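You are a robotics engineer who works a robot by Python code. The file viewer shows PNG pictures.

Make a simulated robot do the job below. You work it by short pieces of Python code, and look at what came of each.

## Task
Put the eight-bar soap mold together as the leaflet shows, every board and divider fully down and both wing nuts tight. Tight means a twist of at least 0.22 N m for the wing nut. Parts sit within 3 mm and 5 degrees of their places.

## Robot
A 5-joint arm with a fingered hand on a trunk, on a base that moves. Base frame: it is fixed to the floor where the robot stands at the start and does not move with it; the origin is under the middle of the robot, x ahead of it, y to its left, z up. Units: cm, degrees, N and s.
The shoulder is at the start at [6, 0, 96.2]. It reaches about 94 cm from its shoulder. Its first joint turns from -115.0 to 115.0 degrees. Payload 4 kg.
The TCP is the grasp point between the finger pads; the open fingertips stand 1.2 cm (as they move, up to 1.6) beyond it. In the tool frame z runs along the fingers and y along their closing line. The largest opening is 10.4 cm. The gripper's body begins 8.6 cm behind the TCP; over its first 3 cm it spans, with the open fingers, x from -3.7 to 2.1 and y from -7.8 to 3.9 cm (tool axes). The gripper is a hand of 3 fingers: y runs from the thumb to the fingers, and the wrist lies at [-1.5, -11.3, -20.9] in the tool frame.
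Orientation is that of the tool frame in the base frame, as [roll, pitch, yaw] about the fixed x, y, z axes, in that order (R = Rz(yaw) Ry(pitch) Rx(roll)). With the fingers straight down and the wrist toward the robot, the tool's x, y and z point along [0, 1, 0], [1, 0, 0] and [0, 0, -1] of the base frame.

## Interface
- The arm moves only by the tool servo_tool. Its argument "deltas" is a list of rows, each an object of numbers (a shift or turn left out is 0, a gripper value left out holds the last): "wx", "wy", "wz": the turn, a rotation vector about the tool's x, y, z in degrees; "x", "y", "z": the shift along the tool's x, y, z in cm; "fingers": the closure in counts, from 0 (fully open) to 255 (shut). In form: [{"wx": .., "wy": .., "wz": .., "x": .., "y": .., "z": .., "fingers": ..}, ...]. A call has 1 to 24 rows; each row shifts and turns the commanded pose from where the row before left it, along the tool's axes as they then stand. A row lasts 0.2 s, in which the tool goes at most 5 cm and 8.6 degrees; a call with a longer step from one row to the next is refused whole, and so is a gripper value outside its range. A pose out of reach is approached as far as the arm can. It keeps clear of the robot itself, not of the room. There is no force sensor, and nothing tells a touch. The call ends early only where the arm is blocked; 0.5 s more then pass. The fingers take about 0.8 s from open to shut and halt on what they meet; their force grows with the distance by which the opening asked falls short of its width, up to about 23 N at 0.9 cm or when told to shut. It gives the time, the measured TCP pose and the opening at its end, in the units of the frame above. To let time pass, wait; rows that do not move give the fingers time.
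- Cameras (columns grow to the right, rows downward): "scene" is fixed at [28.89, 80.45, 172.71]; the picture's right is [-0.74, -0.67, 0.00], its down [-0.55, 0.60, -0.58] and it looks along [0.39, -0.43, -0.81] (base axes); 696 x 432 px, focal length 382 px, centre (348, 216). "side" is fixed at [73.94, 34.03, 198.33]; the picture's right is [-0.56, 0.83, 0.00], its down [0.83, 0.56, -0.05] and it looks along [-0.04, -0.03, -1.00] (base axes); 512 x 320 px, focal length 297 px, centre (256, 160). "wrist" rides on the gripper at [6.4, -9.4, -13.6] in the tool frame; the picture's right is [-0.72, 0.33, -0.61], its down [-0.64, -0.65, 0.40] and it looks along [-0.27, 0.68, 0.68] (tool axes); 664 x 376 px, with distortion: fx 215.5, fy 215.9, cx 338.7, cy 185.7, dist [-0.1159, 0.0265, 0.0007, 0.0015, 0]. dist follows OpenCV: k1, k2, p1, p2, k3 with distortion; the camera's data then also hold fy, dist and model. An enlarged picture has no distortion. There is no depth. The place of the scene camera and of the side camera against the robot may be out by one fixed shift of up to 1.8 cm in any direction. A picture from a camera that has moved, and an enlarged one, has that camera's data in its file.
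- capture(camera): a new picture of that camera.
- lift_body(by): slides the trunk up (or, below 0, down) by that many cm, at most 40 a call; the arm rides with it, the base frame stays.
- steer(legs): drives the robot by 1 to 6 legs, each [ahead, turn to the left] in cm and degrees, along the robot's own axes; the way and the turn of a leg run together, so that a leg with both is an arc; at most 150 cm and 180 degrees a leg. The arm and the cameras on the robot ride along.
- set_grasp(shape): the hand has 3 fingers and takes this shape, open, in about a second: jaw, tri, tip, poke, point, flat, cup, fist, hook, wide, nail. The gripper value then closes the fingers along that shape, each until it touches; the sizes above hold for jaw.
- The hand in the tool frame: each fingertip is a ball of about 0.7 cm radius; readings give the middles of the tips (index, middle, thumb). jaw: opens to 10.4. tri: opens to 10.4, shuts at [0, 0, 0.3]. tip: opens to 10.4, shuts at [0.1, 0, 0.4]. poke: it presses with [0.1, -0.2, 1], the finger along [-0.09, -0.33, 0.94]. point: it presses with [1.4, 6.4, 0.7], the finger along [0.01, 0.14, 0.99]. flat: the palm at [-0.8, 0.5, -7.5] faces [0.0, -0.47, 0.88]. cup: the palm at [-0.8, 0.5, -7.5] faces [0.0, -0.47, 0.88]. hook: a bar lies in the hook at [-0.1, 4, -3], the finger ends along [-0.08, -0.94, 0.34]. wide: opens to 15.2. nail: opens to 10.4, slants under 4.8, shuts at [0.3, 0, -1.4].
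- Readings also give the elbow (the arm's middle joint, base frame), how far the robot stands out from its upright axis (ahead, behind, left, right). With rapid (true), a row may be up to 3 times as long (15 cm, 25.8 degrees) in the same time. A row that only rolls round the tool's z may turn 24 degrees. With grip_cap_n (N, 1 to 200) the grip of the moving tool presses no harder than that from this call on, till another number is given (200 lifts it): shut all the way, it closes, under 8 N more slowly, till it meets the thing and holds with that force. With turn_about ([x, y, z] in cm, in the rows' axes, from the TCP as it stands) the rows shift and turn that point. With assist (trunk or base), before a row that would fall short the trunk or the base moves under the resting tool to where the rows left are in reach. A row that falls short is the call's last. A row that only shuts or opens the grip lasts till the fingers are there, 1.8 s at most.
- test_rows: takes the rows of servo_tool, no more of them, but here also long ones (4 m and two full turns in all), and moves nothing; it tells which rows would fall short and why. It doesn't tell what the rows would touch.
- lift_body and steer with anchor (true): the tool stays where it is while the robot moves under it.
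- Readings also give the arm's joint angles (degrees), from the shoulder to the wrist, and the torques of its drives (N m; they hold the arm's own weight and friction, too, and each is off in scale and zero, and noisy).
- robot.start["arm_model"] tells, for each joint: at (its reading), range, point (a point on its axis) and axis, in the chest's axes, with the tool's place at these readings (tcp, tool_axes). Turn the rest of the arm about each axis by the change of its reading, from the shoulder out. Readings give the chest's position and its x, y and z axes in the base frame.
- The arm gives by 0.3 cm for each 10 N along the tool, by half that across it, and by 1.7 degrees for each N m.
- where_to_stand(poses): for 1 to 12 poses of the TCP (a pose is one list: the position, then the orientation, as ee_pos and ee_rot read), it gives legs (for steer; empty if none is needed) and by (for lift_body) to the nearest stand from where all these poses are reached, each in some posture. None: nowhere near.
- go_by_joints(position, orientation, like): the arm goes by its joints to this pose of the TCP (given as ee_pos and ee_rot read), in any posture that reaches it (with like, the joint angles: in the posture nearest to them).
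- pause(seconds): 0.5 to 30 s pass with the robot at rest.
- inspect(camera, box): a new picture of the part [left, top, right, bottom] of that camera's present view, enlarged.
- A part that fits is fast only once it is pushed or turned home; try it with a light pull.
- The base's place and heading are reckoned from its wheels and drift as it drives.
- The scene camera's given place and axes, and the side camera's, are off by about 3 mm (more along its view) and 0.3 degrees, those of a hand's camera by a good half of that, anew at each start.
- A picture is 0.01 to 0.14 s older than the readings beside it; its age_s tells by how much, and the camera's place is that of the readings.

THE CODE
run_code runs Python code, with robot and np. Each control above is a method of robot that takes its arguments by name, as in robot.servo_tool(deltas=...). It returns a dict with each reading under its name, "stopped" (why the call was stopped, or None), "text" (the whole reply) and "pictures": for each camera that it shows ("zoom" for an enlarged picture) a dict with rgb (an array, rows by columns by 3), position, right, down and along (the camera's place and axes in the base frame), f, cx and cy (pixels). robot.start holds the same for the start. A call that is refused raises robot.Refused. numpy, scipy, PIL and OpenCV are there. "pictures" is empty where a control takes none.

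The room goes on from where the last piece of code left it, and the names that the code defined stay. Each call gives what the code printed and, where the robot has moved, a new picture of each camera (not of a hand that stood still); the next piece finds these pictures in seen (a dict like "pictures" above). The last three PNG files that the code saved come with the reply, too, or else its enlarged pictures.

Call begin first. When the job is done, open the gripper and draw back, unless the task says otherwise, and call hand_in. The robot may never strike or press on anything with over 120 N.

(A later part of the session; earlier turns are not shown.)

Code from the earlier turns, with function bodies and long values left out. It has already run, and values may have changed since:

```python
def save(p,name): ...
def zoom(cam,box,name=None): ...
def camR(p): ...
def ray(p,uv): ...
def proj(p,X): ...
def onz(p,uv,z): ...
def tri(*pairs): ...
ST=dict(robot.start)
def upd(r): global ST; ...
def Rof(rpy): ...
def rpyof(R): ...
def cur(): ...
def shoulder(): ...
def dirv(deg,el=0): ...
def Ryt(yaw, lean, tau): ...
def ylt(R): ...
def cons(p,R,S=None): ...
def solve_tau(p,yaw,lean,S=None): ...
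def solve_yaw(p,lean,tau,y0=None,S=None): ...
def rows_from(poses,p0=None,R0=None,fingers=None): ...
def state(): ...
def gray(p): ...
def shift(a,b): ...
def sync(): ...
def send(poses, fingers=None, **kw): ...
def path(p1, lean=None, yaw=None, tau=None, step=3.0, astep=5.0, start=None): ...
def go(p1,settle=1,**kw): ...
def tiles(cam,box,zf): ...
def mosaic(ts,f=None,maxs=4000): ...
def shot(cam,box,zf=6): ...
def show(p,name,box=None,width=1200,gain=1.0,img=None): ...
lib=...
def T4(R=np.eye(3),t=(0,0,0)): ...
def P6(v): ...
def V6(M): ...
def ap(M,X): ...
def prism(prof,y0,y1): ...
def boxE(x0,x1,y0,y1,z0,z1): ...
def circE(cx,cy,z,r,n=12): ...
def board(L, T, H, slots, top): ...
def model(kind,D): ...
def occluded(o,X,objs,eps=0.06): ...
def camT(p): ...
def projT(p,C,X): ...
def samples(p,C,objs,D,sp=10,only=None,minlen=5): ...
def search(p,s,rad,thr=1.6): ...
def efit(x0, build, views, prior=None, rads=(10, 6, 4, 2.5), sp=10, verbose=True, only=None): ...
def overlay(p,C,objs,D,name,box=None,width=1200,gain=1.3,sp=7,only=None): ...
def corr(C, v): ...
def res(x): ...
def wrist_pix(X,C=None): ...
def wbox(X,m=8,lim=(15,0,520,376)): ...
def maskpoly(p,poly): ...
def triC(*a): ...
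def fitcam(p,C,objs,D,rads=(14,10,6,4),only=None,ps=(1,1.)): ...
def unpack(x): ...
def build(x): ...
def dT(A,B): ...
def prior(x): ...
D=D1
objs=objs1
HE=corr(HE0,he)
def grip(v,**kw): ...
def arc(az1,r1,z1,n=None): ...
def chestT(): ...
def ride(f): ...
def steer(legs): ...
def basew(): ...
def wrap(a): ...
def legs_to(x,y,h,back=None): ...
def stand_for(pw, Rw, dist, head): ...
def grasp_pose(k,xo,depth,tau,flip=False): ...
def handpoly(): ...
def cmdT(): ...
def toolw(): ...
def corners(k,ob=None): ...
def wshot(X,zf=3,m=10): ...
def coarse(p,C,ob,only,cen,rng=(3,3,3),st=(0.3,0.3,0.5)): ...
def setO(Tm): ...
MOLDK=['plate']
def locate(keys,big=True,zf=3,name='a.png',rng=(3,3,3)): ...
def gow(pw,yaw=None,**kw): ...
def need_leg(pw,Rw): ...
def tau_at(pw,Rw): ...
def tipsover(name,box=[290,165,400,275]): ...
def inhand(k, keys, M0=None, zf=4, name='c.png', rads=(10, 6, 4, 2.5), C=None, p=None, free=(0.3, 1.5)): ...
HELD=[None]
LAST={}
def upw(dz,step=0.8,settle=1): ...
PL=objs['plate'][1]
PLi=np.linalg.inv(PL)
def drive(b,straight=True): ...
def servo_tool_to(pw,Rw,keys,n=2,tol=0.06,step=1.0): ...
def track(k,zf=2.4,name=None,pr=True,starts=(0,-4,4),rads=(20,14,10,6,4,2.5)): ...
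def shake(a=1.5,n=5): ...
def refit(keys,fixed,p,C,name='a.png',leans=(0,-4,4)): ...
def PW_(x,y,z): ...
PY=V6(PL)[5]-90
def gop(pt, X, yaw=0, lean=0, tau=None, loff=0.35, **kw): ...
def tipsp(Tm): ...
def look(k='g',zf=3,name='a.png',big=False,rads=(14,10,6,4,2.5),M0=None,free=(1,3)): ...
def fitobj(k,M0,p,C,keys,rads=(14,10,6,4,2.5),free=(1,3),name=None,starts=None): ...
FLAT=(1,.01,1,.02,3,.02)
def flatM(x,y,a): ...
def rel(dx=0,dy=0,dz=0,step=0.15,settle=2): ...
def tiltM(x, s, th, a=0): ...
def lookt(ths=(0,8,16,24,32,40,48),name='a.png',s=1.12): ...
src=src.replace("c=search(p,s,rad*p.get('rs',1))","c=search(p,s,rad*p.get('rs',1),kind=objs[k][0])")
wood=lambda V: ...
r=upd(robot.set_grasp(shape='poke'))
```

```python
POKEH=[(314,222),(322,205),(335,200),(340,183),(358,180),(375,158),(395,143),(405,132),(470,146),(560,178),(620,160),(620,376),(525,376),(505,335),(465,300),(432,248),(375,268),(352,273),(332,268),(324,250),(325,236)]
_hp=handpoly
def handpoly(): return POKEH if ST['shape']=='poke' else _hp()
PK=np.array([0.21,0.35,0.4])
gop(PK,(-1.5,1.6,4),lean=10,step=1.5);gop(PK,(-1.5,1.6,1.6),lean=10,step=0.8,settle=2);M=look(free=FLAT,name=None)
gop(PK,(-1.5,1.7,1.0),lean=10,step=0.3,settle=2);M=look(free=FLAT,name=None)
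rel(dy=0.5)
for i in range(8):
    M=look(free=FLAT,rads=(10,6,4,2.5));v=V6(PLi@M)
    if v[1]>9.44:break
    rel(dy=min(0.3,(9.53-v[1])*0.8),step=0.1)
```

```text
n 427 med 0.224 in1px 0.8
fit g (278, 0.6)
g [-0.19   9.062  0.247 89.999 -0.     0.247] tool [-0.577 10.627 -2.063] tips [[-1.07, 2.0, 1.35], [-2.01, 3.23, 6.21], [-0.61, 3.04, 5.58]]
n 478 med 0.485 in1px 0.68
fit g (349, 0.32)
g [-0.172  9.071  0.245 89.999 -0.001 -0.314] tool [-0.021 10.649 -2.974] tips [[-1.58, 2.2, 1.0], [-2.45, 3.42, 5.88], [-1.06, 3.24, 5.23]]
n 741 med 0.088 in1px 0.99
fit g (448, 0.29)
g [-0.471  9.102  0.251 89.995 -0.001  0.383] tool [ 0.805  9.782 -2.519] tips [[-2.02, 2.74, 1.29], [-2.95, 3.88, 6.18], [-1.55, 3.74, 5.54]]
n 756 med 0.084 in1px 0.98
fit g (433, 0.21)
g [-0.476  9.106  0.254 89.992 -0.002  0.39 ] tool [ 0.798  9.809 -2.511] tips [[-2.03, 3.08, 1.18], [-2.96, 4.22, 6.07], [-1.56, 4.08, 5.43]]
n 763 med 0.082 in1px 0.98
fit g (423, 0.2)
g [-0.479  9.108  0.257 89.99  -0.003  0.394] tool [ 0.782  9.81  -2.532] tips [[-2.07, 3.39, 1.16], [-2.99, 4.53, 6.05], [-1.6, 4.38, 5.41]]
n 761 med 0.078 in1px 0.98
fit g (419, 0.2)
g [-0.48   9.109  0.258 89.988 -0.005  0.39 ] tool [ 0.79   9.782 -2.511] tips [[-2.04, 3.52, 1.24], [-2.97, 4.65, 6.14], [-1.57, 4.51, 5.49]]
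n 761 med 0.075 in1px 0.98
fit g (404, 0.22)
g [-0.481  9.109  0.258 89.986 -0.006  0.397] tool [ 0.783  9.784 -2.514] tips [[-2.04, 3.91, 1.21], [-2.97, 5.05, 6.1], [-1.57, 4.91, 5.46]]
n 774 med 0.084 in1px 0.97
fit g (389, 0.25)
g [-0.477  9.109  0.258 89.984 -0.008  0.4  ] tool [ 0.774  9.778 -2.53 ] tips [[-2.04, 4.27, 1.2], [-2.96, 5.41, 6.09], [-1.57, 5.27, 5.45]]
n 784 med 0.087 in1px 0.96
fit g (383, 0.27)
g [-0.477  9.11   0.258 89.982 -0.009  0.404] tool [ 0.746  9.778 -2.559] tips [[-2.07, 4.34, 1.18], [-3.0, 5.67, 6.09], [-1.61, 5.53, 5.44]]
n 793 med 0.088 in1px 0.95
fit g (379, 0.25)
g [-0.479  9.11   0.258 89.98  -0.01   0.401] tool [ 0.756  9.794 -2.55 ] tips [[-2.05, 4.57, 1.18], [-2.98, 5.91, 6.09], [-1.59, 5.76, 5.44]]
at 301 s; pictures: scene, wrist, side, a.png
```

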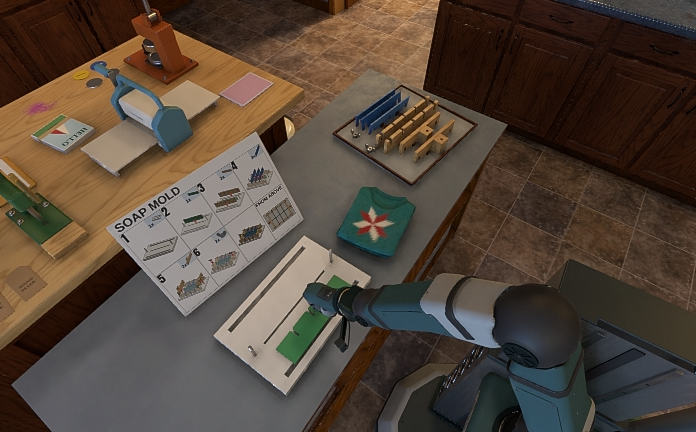

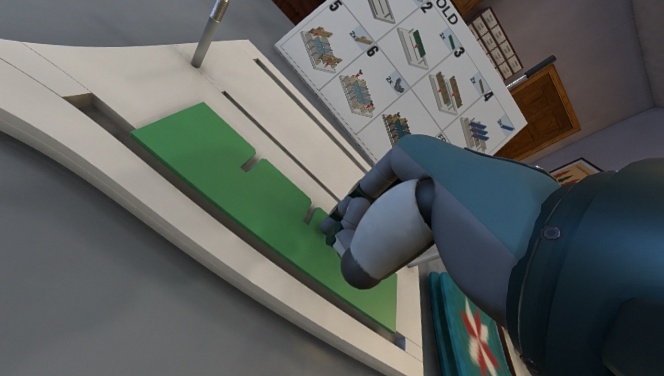

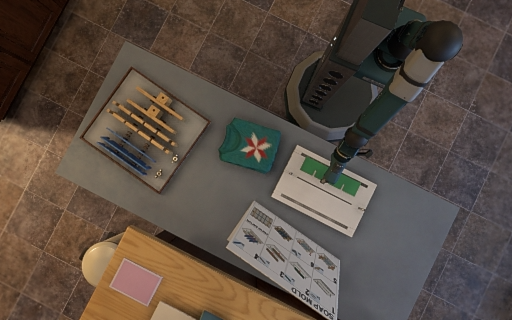

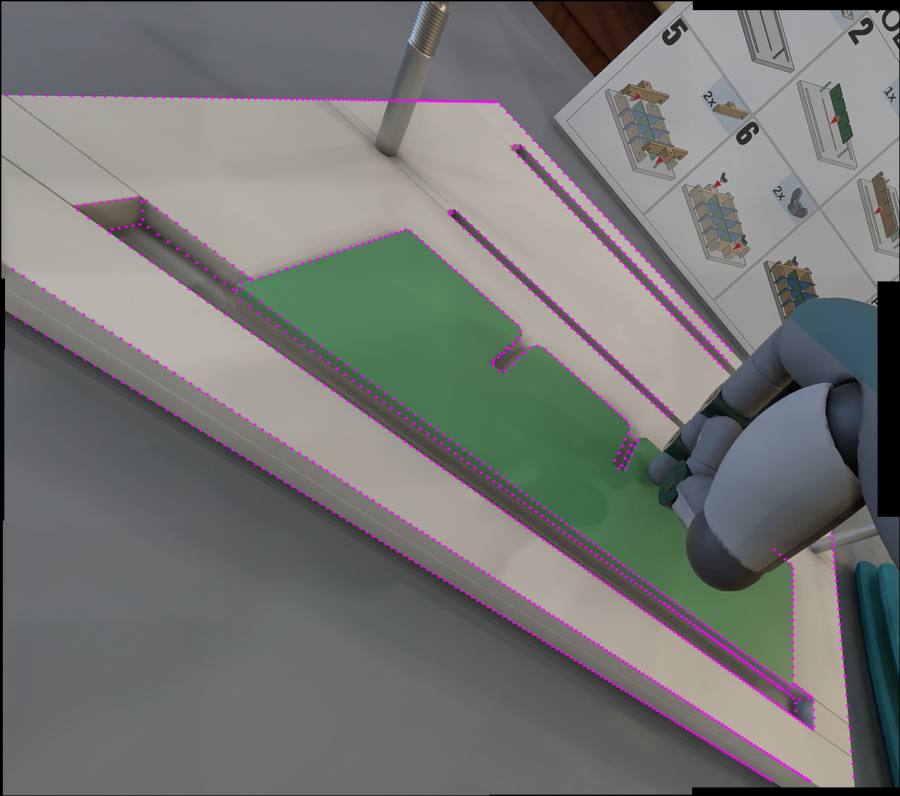

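```python
def fitcam2(p,C,ob,only,cen):
    best=None
    for att in range(3):
        C0=C if att==0 else coarse(p,C,ob,only,cen,(1.2,1.2,1.5),(0.2,0.2,0.5)) if att==1 else C
        x,inf=efit(np.zeros(6),lambda x:([corr(C0,x)],ob,D),[p],lambda x:x/1.0,rads=(12,8,5,2.5) if att<2 else (24,18,12,8,5,2.5),only=only,verbose=False)
        n=sum(v[0] for v in inf['per'].values());m=sum(v[0]*v[1] for v in inf['per'].values())/max(n,1)
        if best is None or n/(1+2*m)>best[0]:best=(n/(1+2*m),corr(C0,x),n,m)
        if att==0 and m<0.16:break
    print('cam',best[2],round(best[3],2),end=' ');return best[1]
def look(k='g',zf=3,name='a.png',rads=(14,10,6,4,2.5),M0=None,free=(1,3),starts=None,set=True):
    keys=[q for q in MOLDK if q!=k];ob={q:objs[q] for q in keys};ob[k]=(objs[k][0],objs[k][1] if M0 is None else M0)
    p=wshot(np.concatenate([corners(q,ob) for q in keys+[k]]),zf);C=fitcam2(p,toolw()@HE,ob,keys,PL[:3,3]);Tm=C@np.linalg.inv(HE)
    if set:setO(Tm)
    M=fitobj(k,ob[k][1],p,C,keys,rads=rads,name=name,free=free,starts=starts);objs[k]=(objs[k][0],M);LAST.update(p=p,C=C,Tm=Tm)
    print(k,V6(PLi@M),'tool',ylt(Tm[:3,:3])-[PY,0,0],'tips',np.round(tipsp(Tm),2).tolist());return M
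print(ST['fingertips']);PK=np.array(ST['fingertips'][0])
rel(dz=0.7,step=0.4,settle=0);gop(PK,(-1.45,1.9,1.9),lean=10,step=0.8);gop(PK,(-1.45,1.9,1.2),lean=10,step=0.4,settle=2);M=look(free=FLAT,name=None)
gop(PK,(-1.45,2.0,0.88),lean=10,step=0.3,settle=2);M=look(free=FLAT,name=None)
rel(dy=0.4)
for i in range(5):
    M=look(free=FLAT,rads=(10,6,4,2.5));v=V6(PLi@M)
    if v[1]>9.42:break
    rel(dy=min(0.25,(9.53-v[1])*0.7),step=0.1)
tipsover('b.png',[270,170,400,290])
```

```text
[[0.22, 0.13, 0.34], [-0.92, -0.36, -4.68], [0.5, -0.31, -4.08]]
cam 698 0.09 fit g (467, 0.3)
g [-0.475  9.106  0.259 89.978 -0.012  0.388] tool [-0.095  9.897 -1.257] tips [[-1.45, 1.98, 1.15], [-2.48, 3.33, 6.03], [-1.07, 3.17, 5.42]]
cam 702 0.1 fit g (464, 0.32)
g [-0.475  9.105  0.259 89.976 -0.013  0.394] tool [-0.085  9.903 -1.251] tips [[-1.42, 1.94, 0.85], [-2.45, 3.29, 5.73], [-1.04, 3.13, 5.12]]
cam 720 0.09 fit g (442, 0.3)
g [-0.477  9.106  0.259 89.974 -0.014  0.39 ] tool [-0.064  9.914 -1.213] tips [[-1.37, 2.31, 0.83], [-2.4, 3.66, 5.72], [-0.99, 3.5, 5.11]]
cam 731 0.08 fit g (436, 0.3)
g [-0.475  9.206  0.259 89.973 -0.016  0.08 ] tool [-0.086  9.889 -1.235] tips [[-1.41, 2.52, 0.91], [-2.44, 3.87, 5.8], [-1.03, 3.71, 5.19]]
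cam 738 0.08 fit g (435, 0.23)
g [-0.424  9.436  0.258 89.972 -0.017 -0.224] tool [-0.066  9.899 -1.199] tips [[-1.37, 2.79, 0.92], [-2.4, 4.14, 5.8], [-1.0, 3.98, 5.19]]
[[0.22, 0.13, 0.34], [-0.92, -0.36, -4.68], [0.5, -0.31, -4.08]]
at 308 s; pictures: scene, wrist, side, a.png, b.png
```

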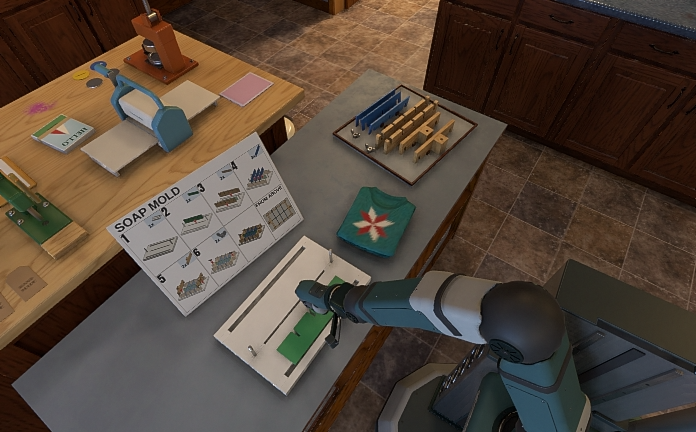

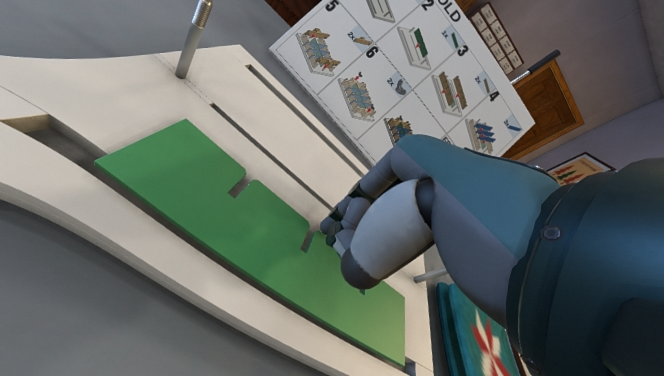

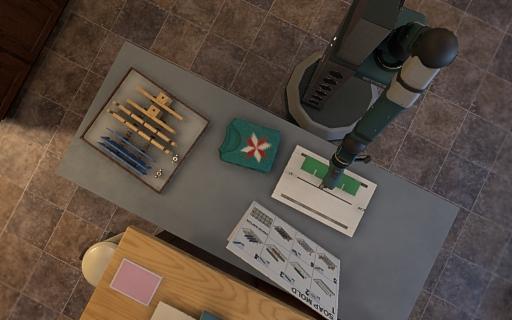

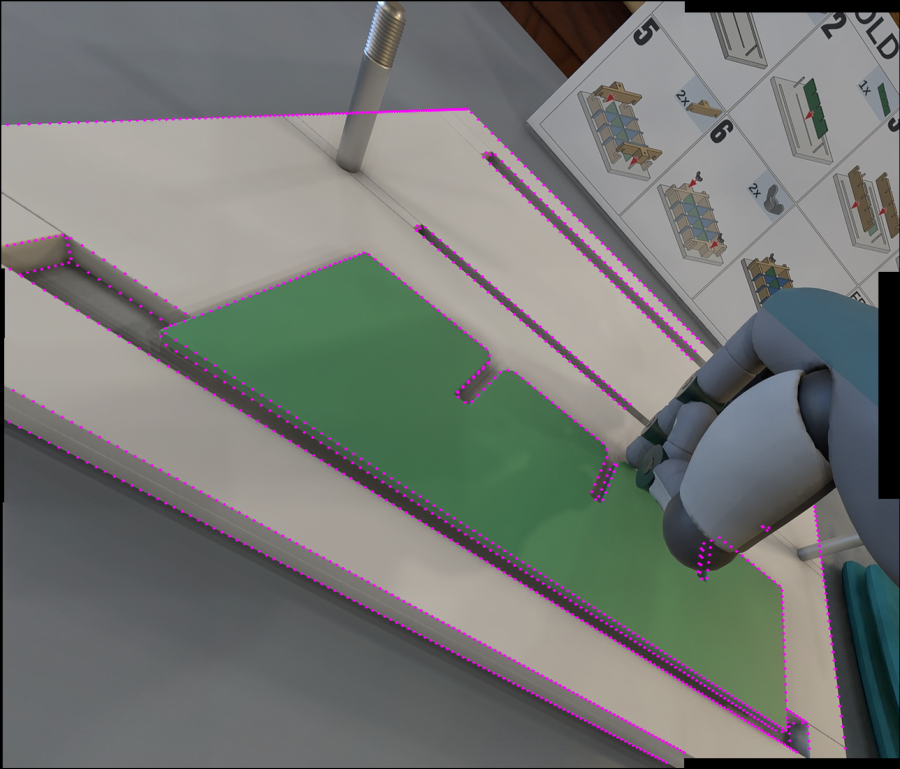

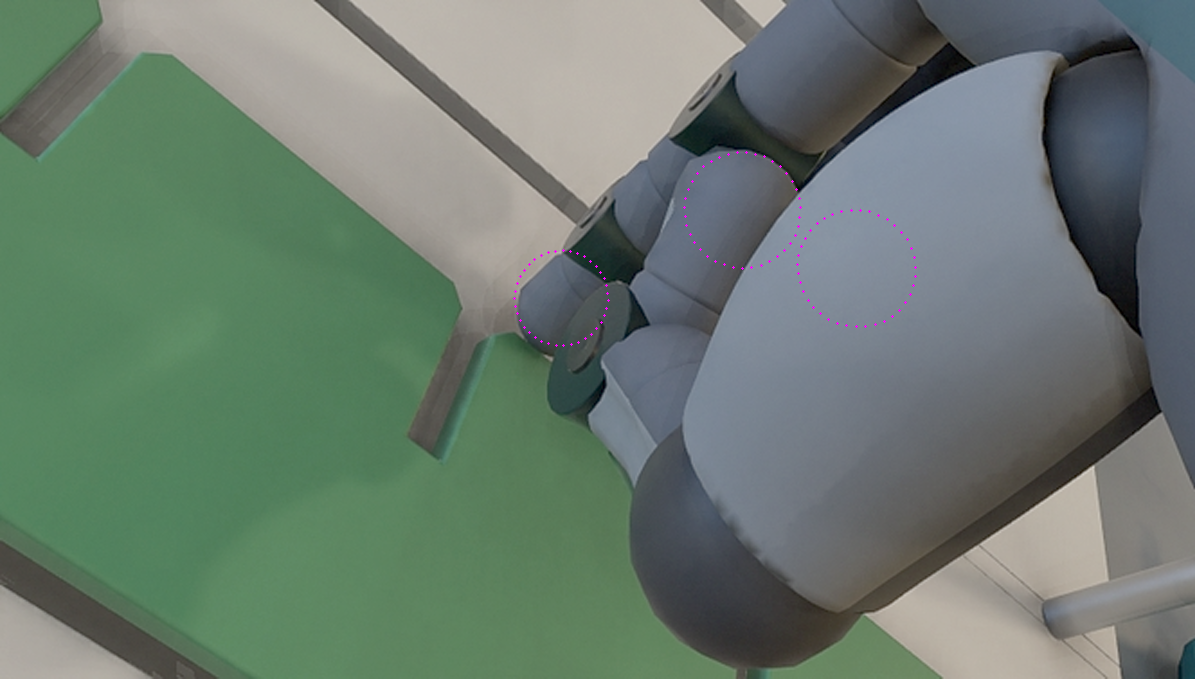

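```python
def lookt(ths=(0,8,16,24,32,40,48),name='a.png',s=1.05,set=False):
    x0=V6(PLi@objs['g'][1])[0]
    return look(free=(.5,.15,.4,5,.7,.7),name=name,starts=[tiltM(x0,s,t) for t in ths],set=set)
rel(dy=-0.4,dz=0.3,step=0.3,settle=0);rel(dz=1.2,step=0.6,settle=0)
gop(PK,(-0.43,9.05,2.4),lean=10,step=1.2);gop(PK,(-0.43,9.05,1.6),lean=10,step=0.4,settle=2);M=look(free=FLAT,name=None)
gop(PK,(-0.43,9.08,1.25),lean=10,step=0.2,settle=2);M=look(free=FLAT,name=None)
gop(PK,(-0.43,9.22,0.9),lean=10,step=0.1,settle=2);lookt((0,8,16,24))
```

```text
cam 594 0.07 fit g (220, 0.43)
g [-0.421  9.435  0.257 89.972 -0.017 -0.249] tool [-0.01   9.788 -0.634] tips [[-0.57, 8.95, 1.64], [-1.66, 10.29, 6.52], [-0.25, 10.14, 5.92]]
cam 586 0.07 fit g (207, 0.47)
g [-0.421  9.434  0.256 89.972 -0.016 -0.229] tool [ 0.091  9.75  -0.519] tips [[-0.37, 9.12, 1.25], [-1.47, 10.45, 6.13], [-0.06, 10.3, 5.53]]
cam 594 0.07 fit g (215, 0.23)
g [-0.419  9.491 -0.017 74.429 -0.066 -0.235] tool [ 0.054  9.818 -0.501] tips [[-0.4, 9.27, 1.03], [-1.49, 10.61, 5.9], [-0.08, 10.46, 5.31]]
at 315 s; pictures: scene, wrist, side, a.png
```

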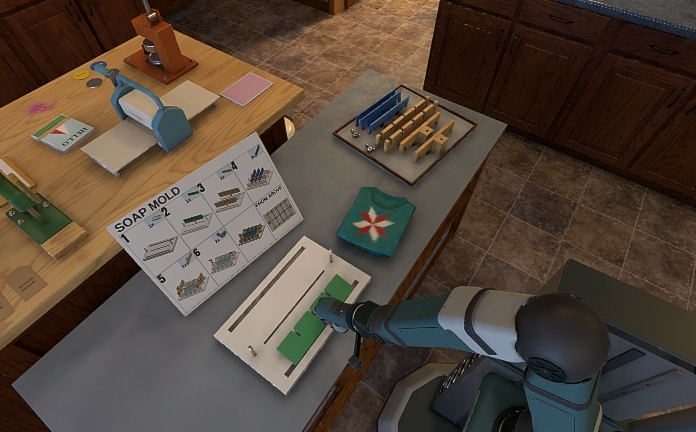

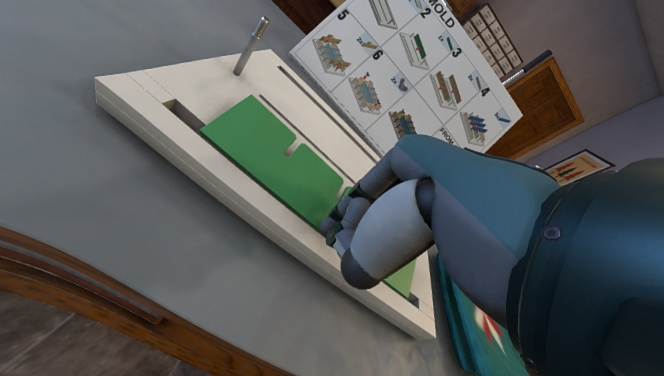

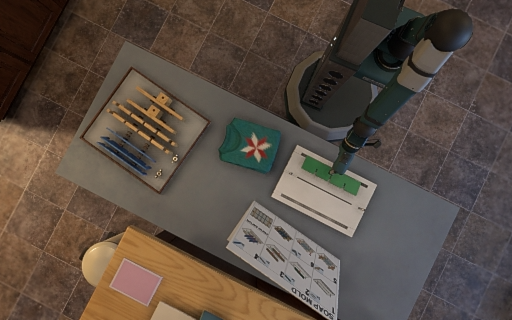

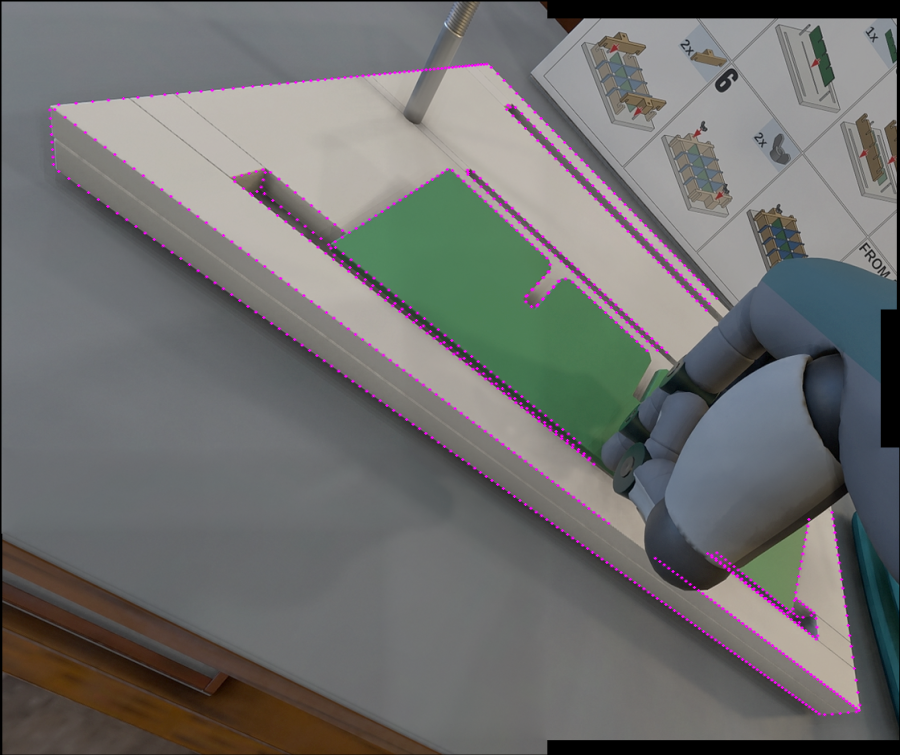

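```python
def gstate():
    v=V6(PLi@objs['g'][1]);th=90-v[3];t=np.radians(th);y=v[1]-(D['G']-D['qw']/2)
    s=y*np.cos(t)-v[2]*np.sin(t);print('   theta %.1f s %.2f gap to wall %.2f'%(th,s,D['qw']-(y+0.243*np.sin(t))));return th,s
gstate()
rel(dy=0.12,dz=-0.18,step=0.07);lookt((16,24,32,40),name=None);gstate()
rel(dy=0.1,dz=-0.15,step=0.07);lookt((24,32,40,48));gstate()
tipsover('b.png',[270,170,400,290])
```

```text
theta 15.6 s 0.96 gap to wall 0.20
cam 575 0.07 fit g (169, 0.06)
g [-0.392  9.648 -0.223 64.096 -0.041  0.026] tool [ 0.065  9.793 -0.532] tips [[-0.31, 9.61, 0.81], [-1.5, 10.66, 5.59], [0.01, 10.59, 5.01]]
   theta 25.9 s 1.13 gap to wall 0.00
cam 511 0.08 fit g (134, 0.04)
g [-0.385  9.644 -0.159 53.695 -0.13   0.1  ] tool [ 0.055  9.767 -0.55 ] tips [[-0.47, 9.3, 0.58], [-1.53, 10.84, 5.52], [-0.01, 10.7, 4.97]]
   theta 36.3 s 1.02 gap to wall -0.03
[[0.19, 0.32, 0.44], [-0.92, -0.36, -4.68], [0.61, -0.32, -4.13]]
at 318 s; pictures: scene, wrist, side, a.png, b.png
```

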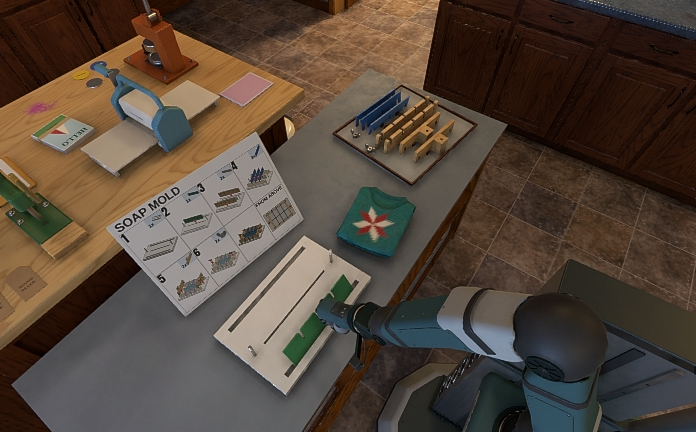

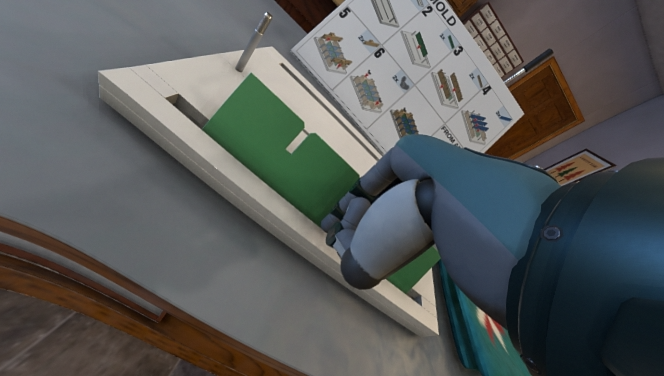

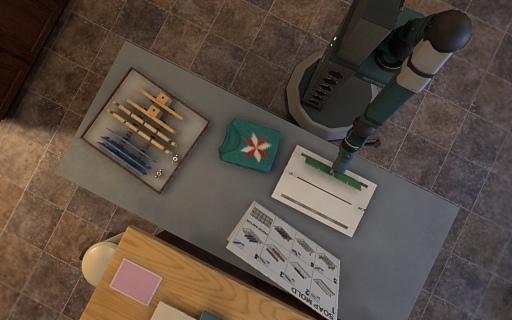

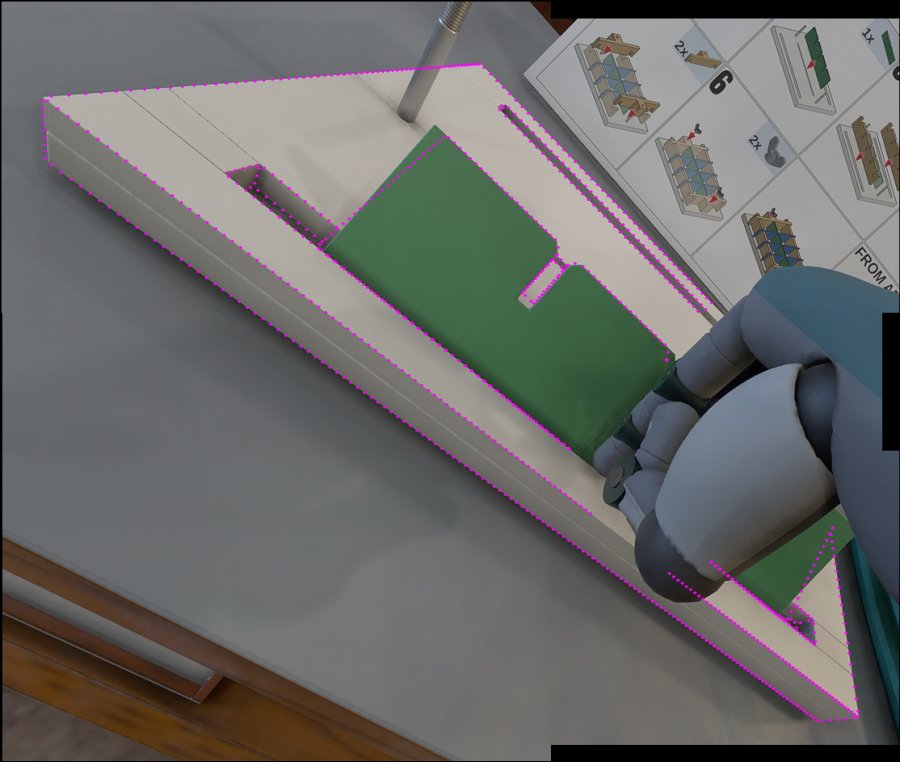

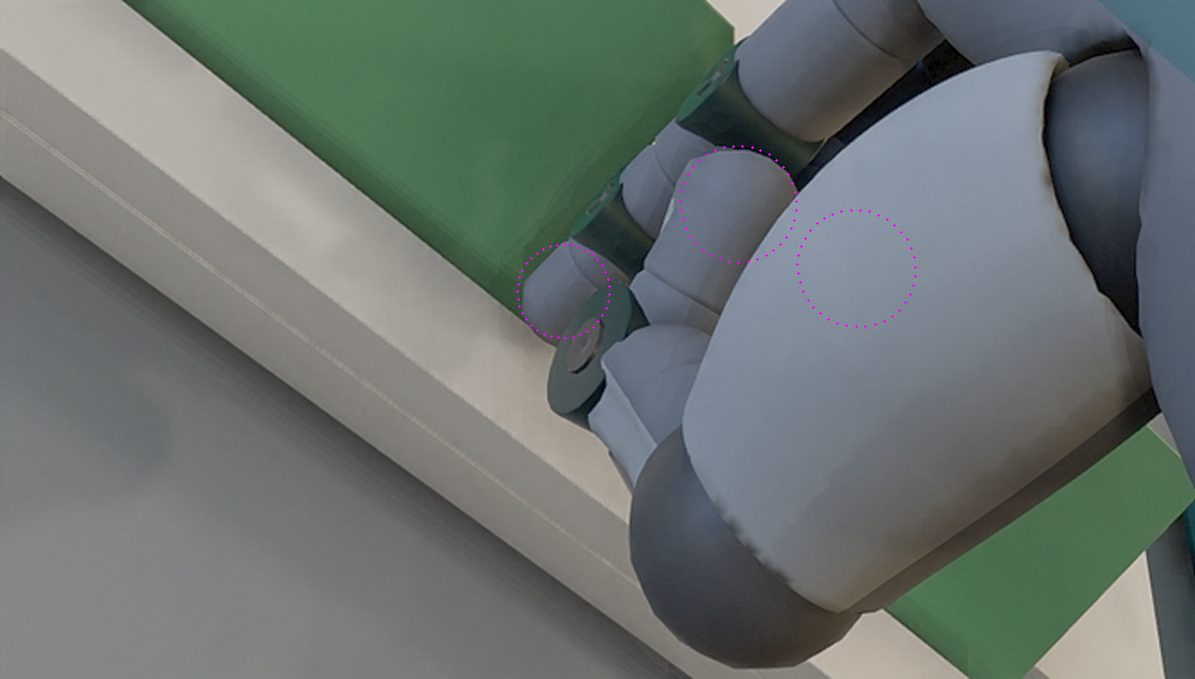

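```python
lookt((44,50,56,62,68,74),s=1.3);gstate()
zoom('scene',[270,275,386,347],'b.png')
```

```text
cam 507 0.08 fit g (127, 0.07)
g [-0.39   9.336 -0.838 32.801 -0.062  0.   ] tool [ 0.056  9.766 -0.548] tips [[-0.47, 9.3, 0.58], [-1.53, 10.84, 5.52], [-0.01, 10.7, 4.97]]
   theta 57.2 s 1.16 gap to wall 0.22
at 318 s; pictures: a.png, b.png
```

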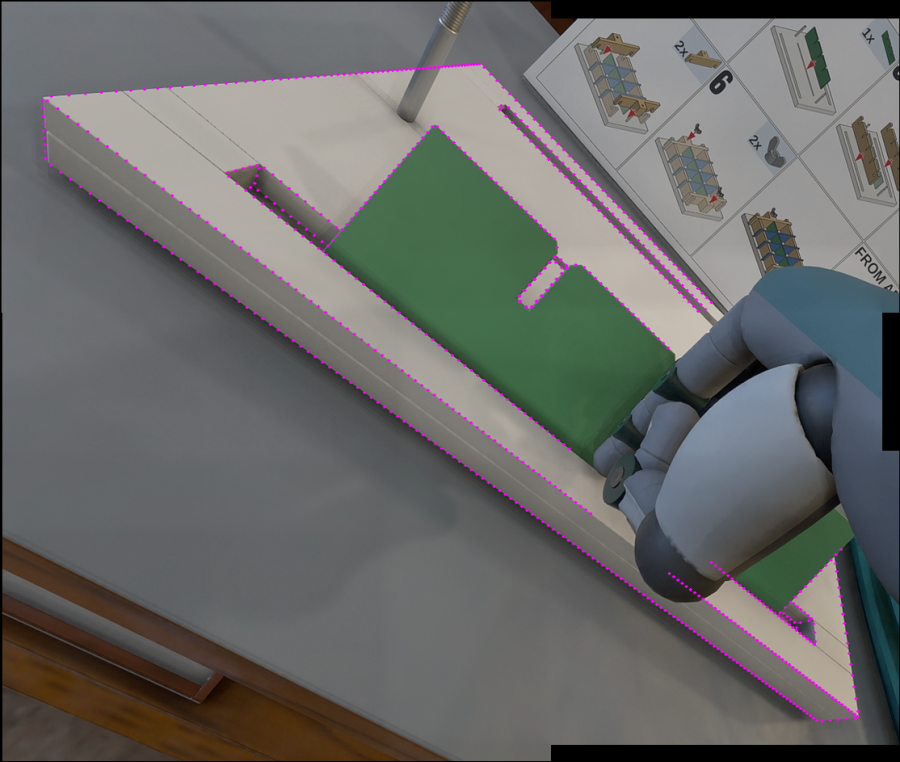

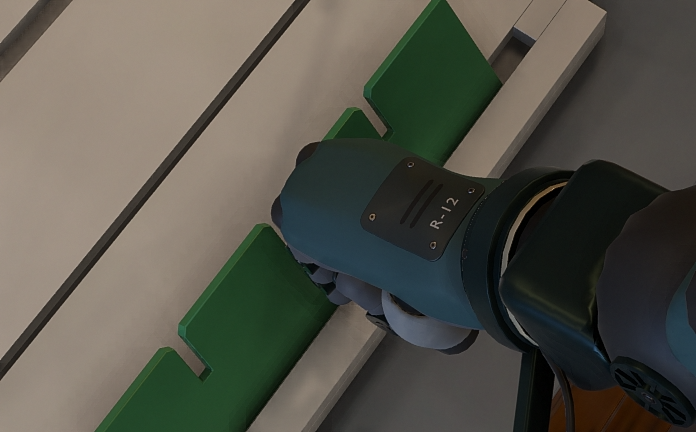

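```python
rel(dy=0.3,dz=0.25,step=0.06,settle=0);rel(dy=1.0,dz=0.8,step=0.3);lookt((36,42,48,54,60),s=1.3);gstate()
```

```text
cam 466 0.07 fit g (113, 0.07)
g [-0.376  9.631 -0.72  46.376 -0.038  0.034] tool [ 0.051  9.785 -0.554] tips [[-0.45, 11.0, 1.55], [-1.51, 12.08, 6.43], [0.01, 11.95, 5.88]]
   theta 43.6 s 1.32 gap to wall -0.04
at 321 s; pictures: scene, wrist, side, a.png
```

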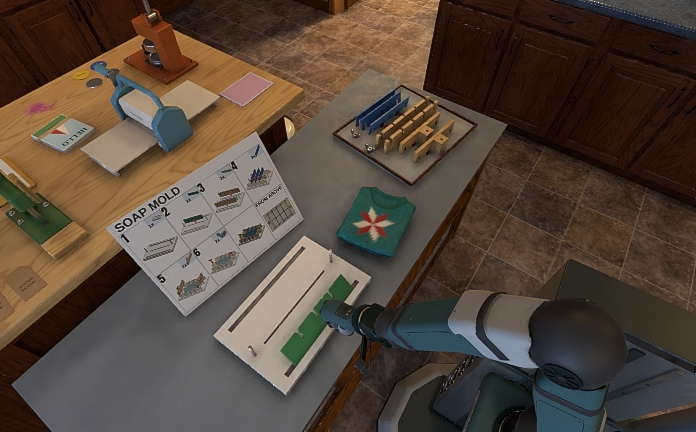

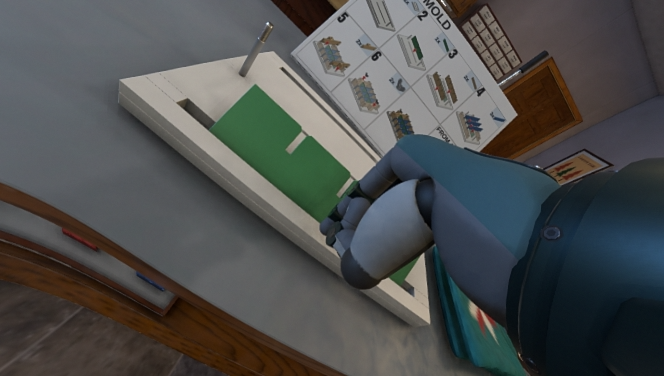

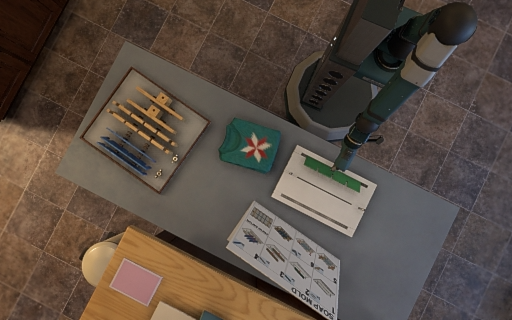

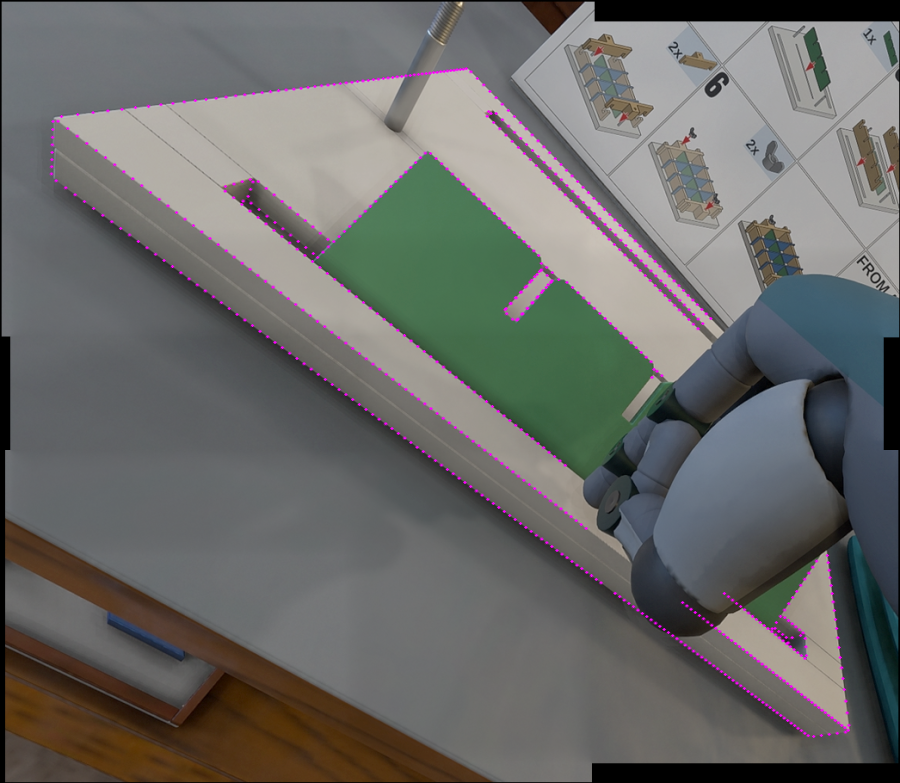

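```python
rel(dy=1,dz=3,step=1,settle=0);rel(dz=5,step=2)
upd(robot.set_grasp(shape='jaw'));grip(195);upd(robot.pause(seconds=0.5))
TP=np.array([0,0,0.35])
def onboard(M,x,y,z): return ap(PLi@M,np.array([[x,y,z]],float))[0]
M=objs['g'][1];gx=V6(PLi@M)[0]
P=onboard(M,0.2,0,9.5);print(P)
gop(TP,(P[0],P[1],10.5),lean=-10,step=2);gop(TP,(P[0],P[1],10.5),lean=-42,step=2,settle=2);state()
lookt((36,42,48),s=1.3,set=True);gstate()
```

```text
195 w 2.51 [[0.53, 1.93, 0.39], [-1.02, 1.87, 0.46], [-0.07, -2.01, 0.36]]
[-0.177  2.754  5.834]
t 330.0 p [60.12 64.05 89.18] ylt [ 10.7 -42.2   0. ] grip 2.49 q [93.6, 42.4, 0.0, 64.0, 0.0, 78.7, -0.2] base [7.63, 46.51, 104.0] chestz 96.24
cam 432 0.04 fit g (163, 0.11)
g [-0.368  9.603 -0.758 45.659 -0.034 -0.026] tool [  0.19  -41.987   0.1  ] tips [[0.35, 1.49, 8.84], [-1.21, 1.62, 8.95], [-0.27, 4.44, 11.62]]
   theta 44.3 s 1.32 gap to wall -0.02
at 330 s; pictures: scene, wrist, side, a.png
```

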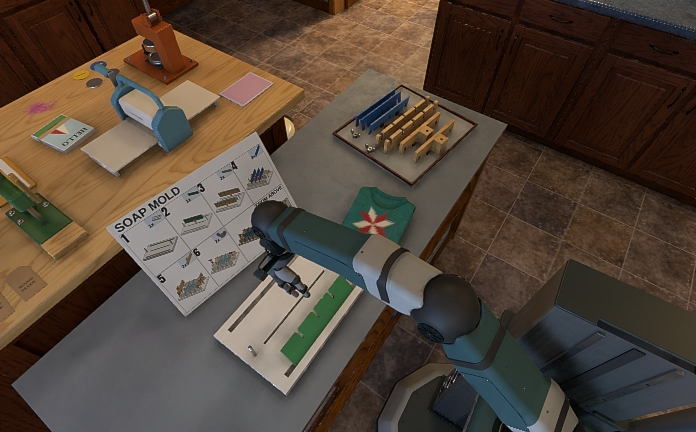

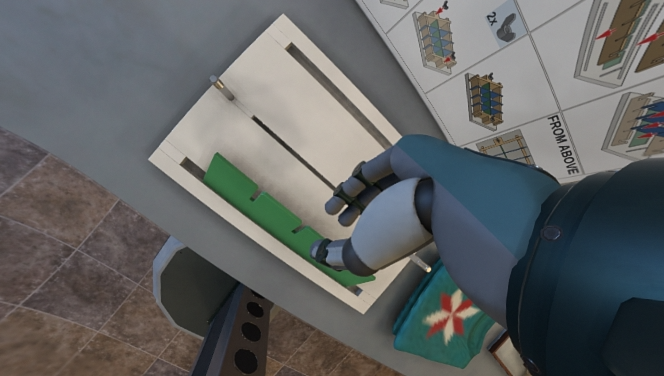

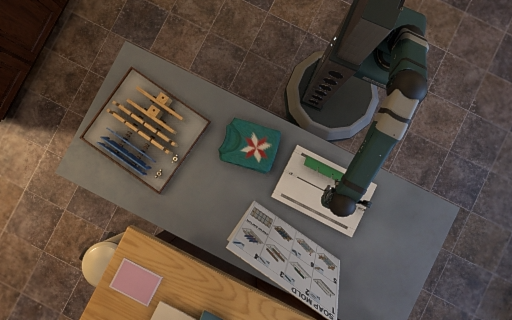

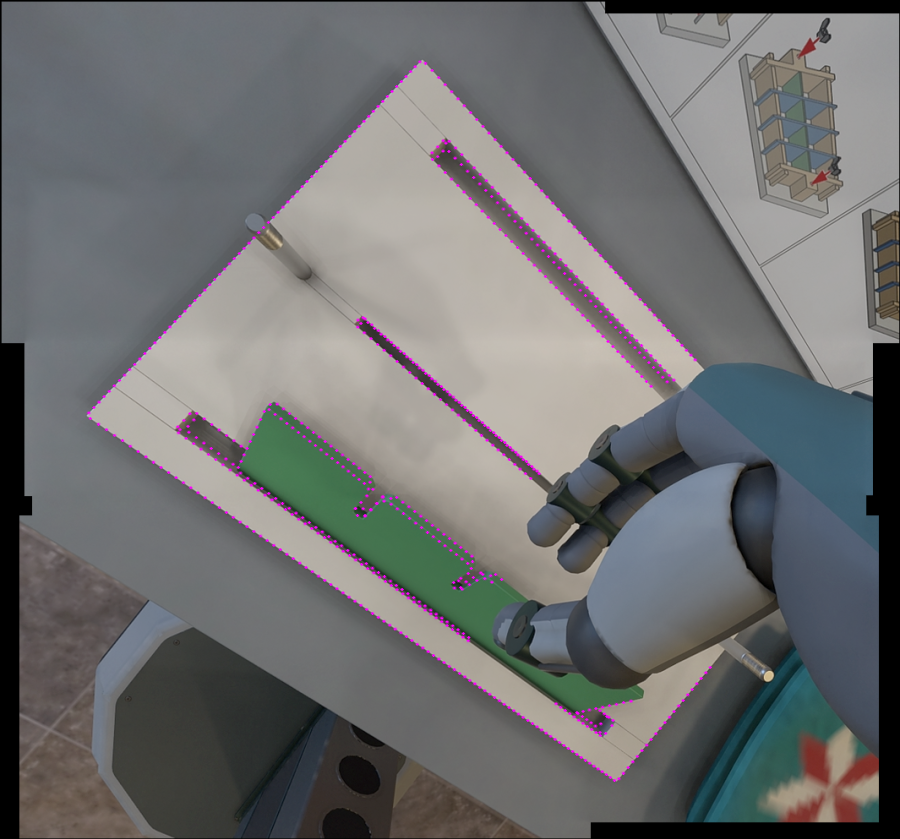

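```python
M=objs['g'][1]
gop(TP,onboard(M,0.2,0.4,8.2),lean=-44,step=1.2);gop(TP,onboard(M,0.2,0.4,6.8),lean=-44,step=0.7,settle=2);lookt((44,),s=1.3,set=True,name=None)
gop(TP,onboard(M,0.2,0.35,4.6),lean=-44,step=0.5,settle=1);grip(214);lookt((44,50),s=1.3,name='a.png');gstate()
def upM(th):
    f=(th-44.3)/45.7;return PL@P6(np.array([gx,9.6-0.2*f,-0.76-0.2*min(1,2*f),90-th,0,0]))
for th in np.linspace(48,88,11):
    gop(TP,onboard(upM(th),0.2,0.5,4.6),lean=th-90,step=0.5,settle=0)
upd(robot.servo_tool(deltas=[{},{}]))
look(starts=[upM(t) for t in (70,78,86,94)],free=(.5,.3,.3,5,.7,.7),name='b.png')
```

```text
cam 509 0.05 fit g (202, 0.15)
g [-0.363  9.604 -0.745 45.727 -0.046 -0.019] tool [ -0.185 -43.957   0.046] tips [[0.34, 3.57, 2.85], [-1.22, 3.7, 2.96], [-0.26, 6.42, 5.73]]
214 w 1.73 [[0.56, 1.29, 0.29], [-1.04, 1.49, 0.36], [0.12, -1.04, 0.23]]
cam 553 0.06 fit g (208, 0.11)
g [-0.364  9.595 -0.843 42.737 -0.005 -0.005] tool [ -0.191 -43.922   0.036] tips [[0.39, 5.61, 1.88], [-1.21, 5.52, 1.69], [-0.05, 7.25, 3.54]]
   theta 47.3 s 1.36 gap to wall -0.02
cam 523 0.07 fit g (159, 0.12)
g [-0.371  9.515 -0.953  3.996 -0.021  0.018] tool [-0.104 -2.071  0.151] tips [[0.46, 8.09, 3.62], [-1.12, 8.08, 3.52], [0.03, 11.21, 3.8]]
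at 343 s; pictures: scene, wrist, side, a.png, b.png
```

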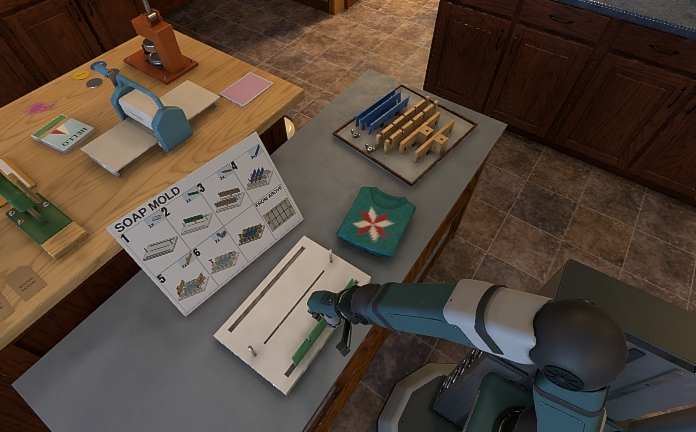

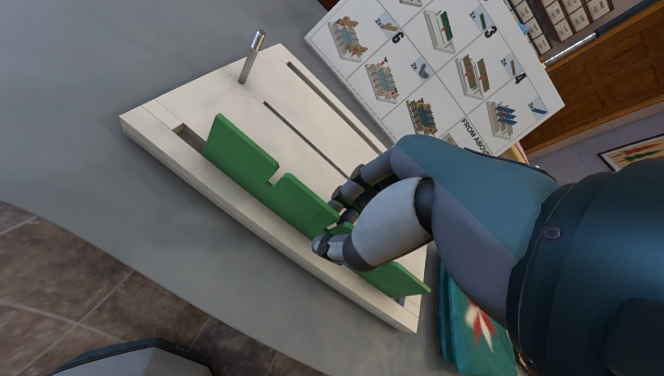

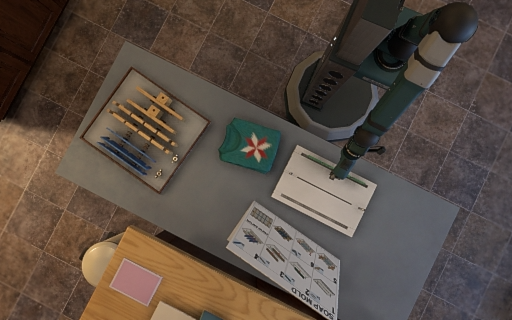

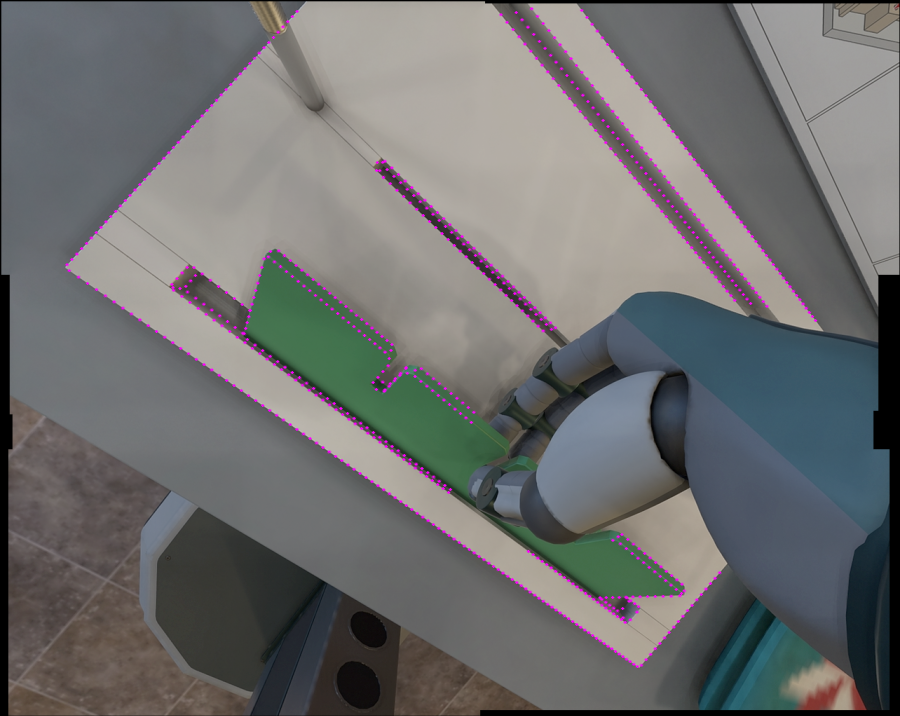

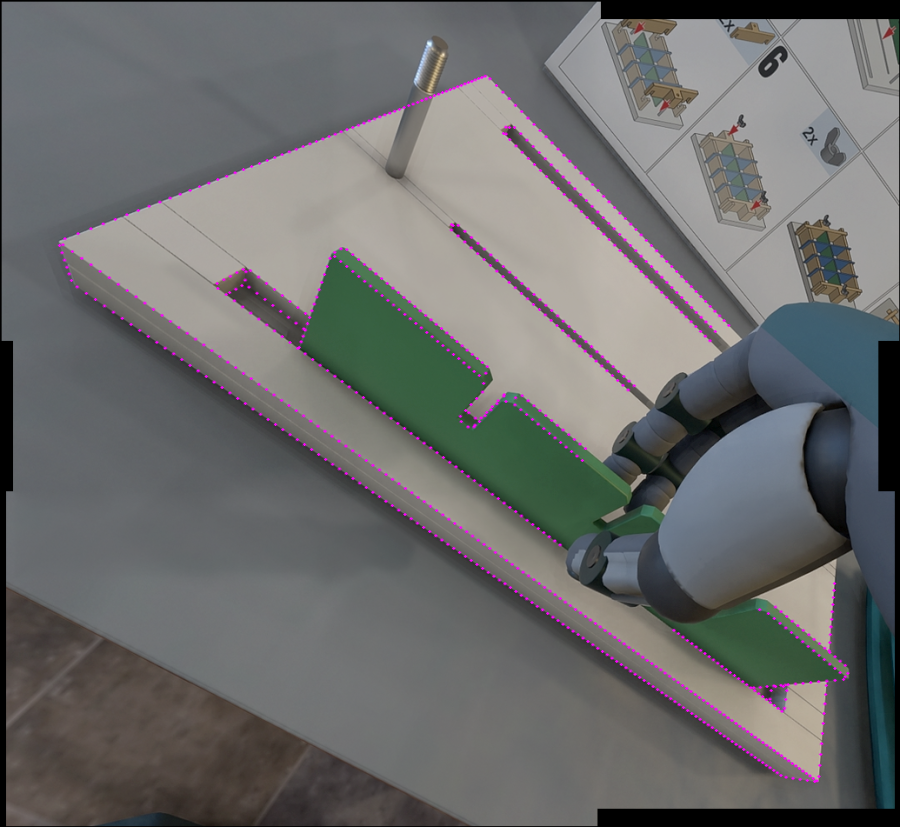

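```python
gop(TP,(gx+0.15,9.6,1.5),lean=-3,step=0.4,settle=0);gop(TP,(gx+0.15,9.42,1.5),lean=-3,step=0.2,settle=1)
grip(255,grip_cap_n=10)
M=look(starts=[upM(t) for t in (80,86,92,98)],free=(.5,.3,.3,5,.7,.7),name='a.png');HELD[0]=np.linalg.inv(LAST['Tm'])@M
track('g');rel(dz=0.5,step=0.25);track('g')
for i in range(2): upd(robot.pause(seconds=3));track('g')
tipsover('b.png')
```

```text
255 w 0.41 [[0.63, 0.65, 0.35], [-1.07, 0.87, 0.38], [-0.02, -0.81, 0.21]]
cam 539 0.06 fit g (201, 0.24)
g [-0.391  9.453 -0.894 -2.843 -0.038 -0.006] tool [ 0.111 -2.937 -0.1  ] tips [[0.42, 8.75, 1.53], [-1.28, 8.53, 1.49], [-0.23, 10.2, 1.75]]
t 345.9 tip point in part [0.19  0.038 2.389] ylt [-89.715  -9.852   0.177] {(0, 'g'): (280, 0.41)} [[0.63, 0.65, 0.35], [-1.07, 0.87, 0.38], [-0.02, -0.81, 0.21]]
t 347.0 tip point in part [ 0.232 -0.082  2.499] ylt [-89.214  -9.1     1.186] {(0, 'g'): (298, 0.38)} [[0.48, 0.72, 0.44], [-1.23, 0.62, 0.38], [0.01, -0.9, 0.21]]
t 350.0 tip point in part [ 0.221 -0.085  2.48 ] ylt [-89.338  -9.049   1.028] {(0, 'g'): (297, 0.37)} [[0.48, 0.72, 0.44], [-1.1, 0.64, 0.32], [0.01, -0.9, 0.21]]
t 353.0 tip point in part [ 0.232 -0.098  2.573] ylt [-88.857 -10.082   1.856] {(0, 'g'): (285, 0.23)} [[0.6, 0.61, 0.37], [-1.15, 0.66, 0.3], [0.03, -0.86, 0.3]]
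[[0.6, 0.61, 0.37], [-1.15, 0.66, 0.3], [0.03, -0.86, 0.3]]
at 353 s; pictures: scene, wrist, side, a.png, b.png
```

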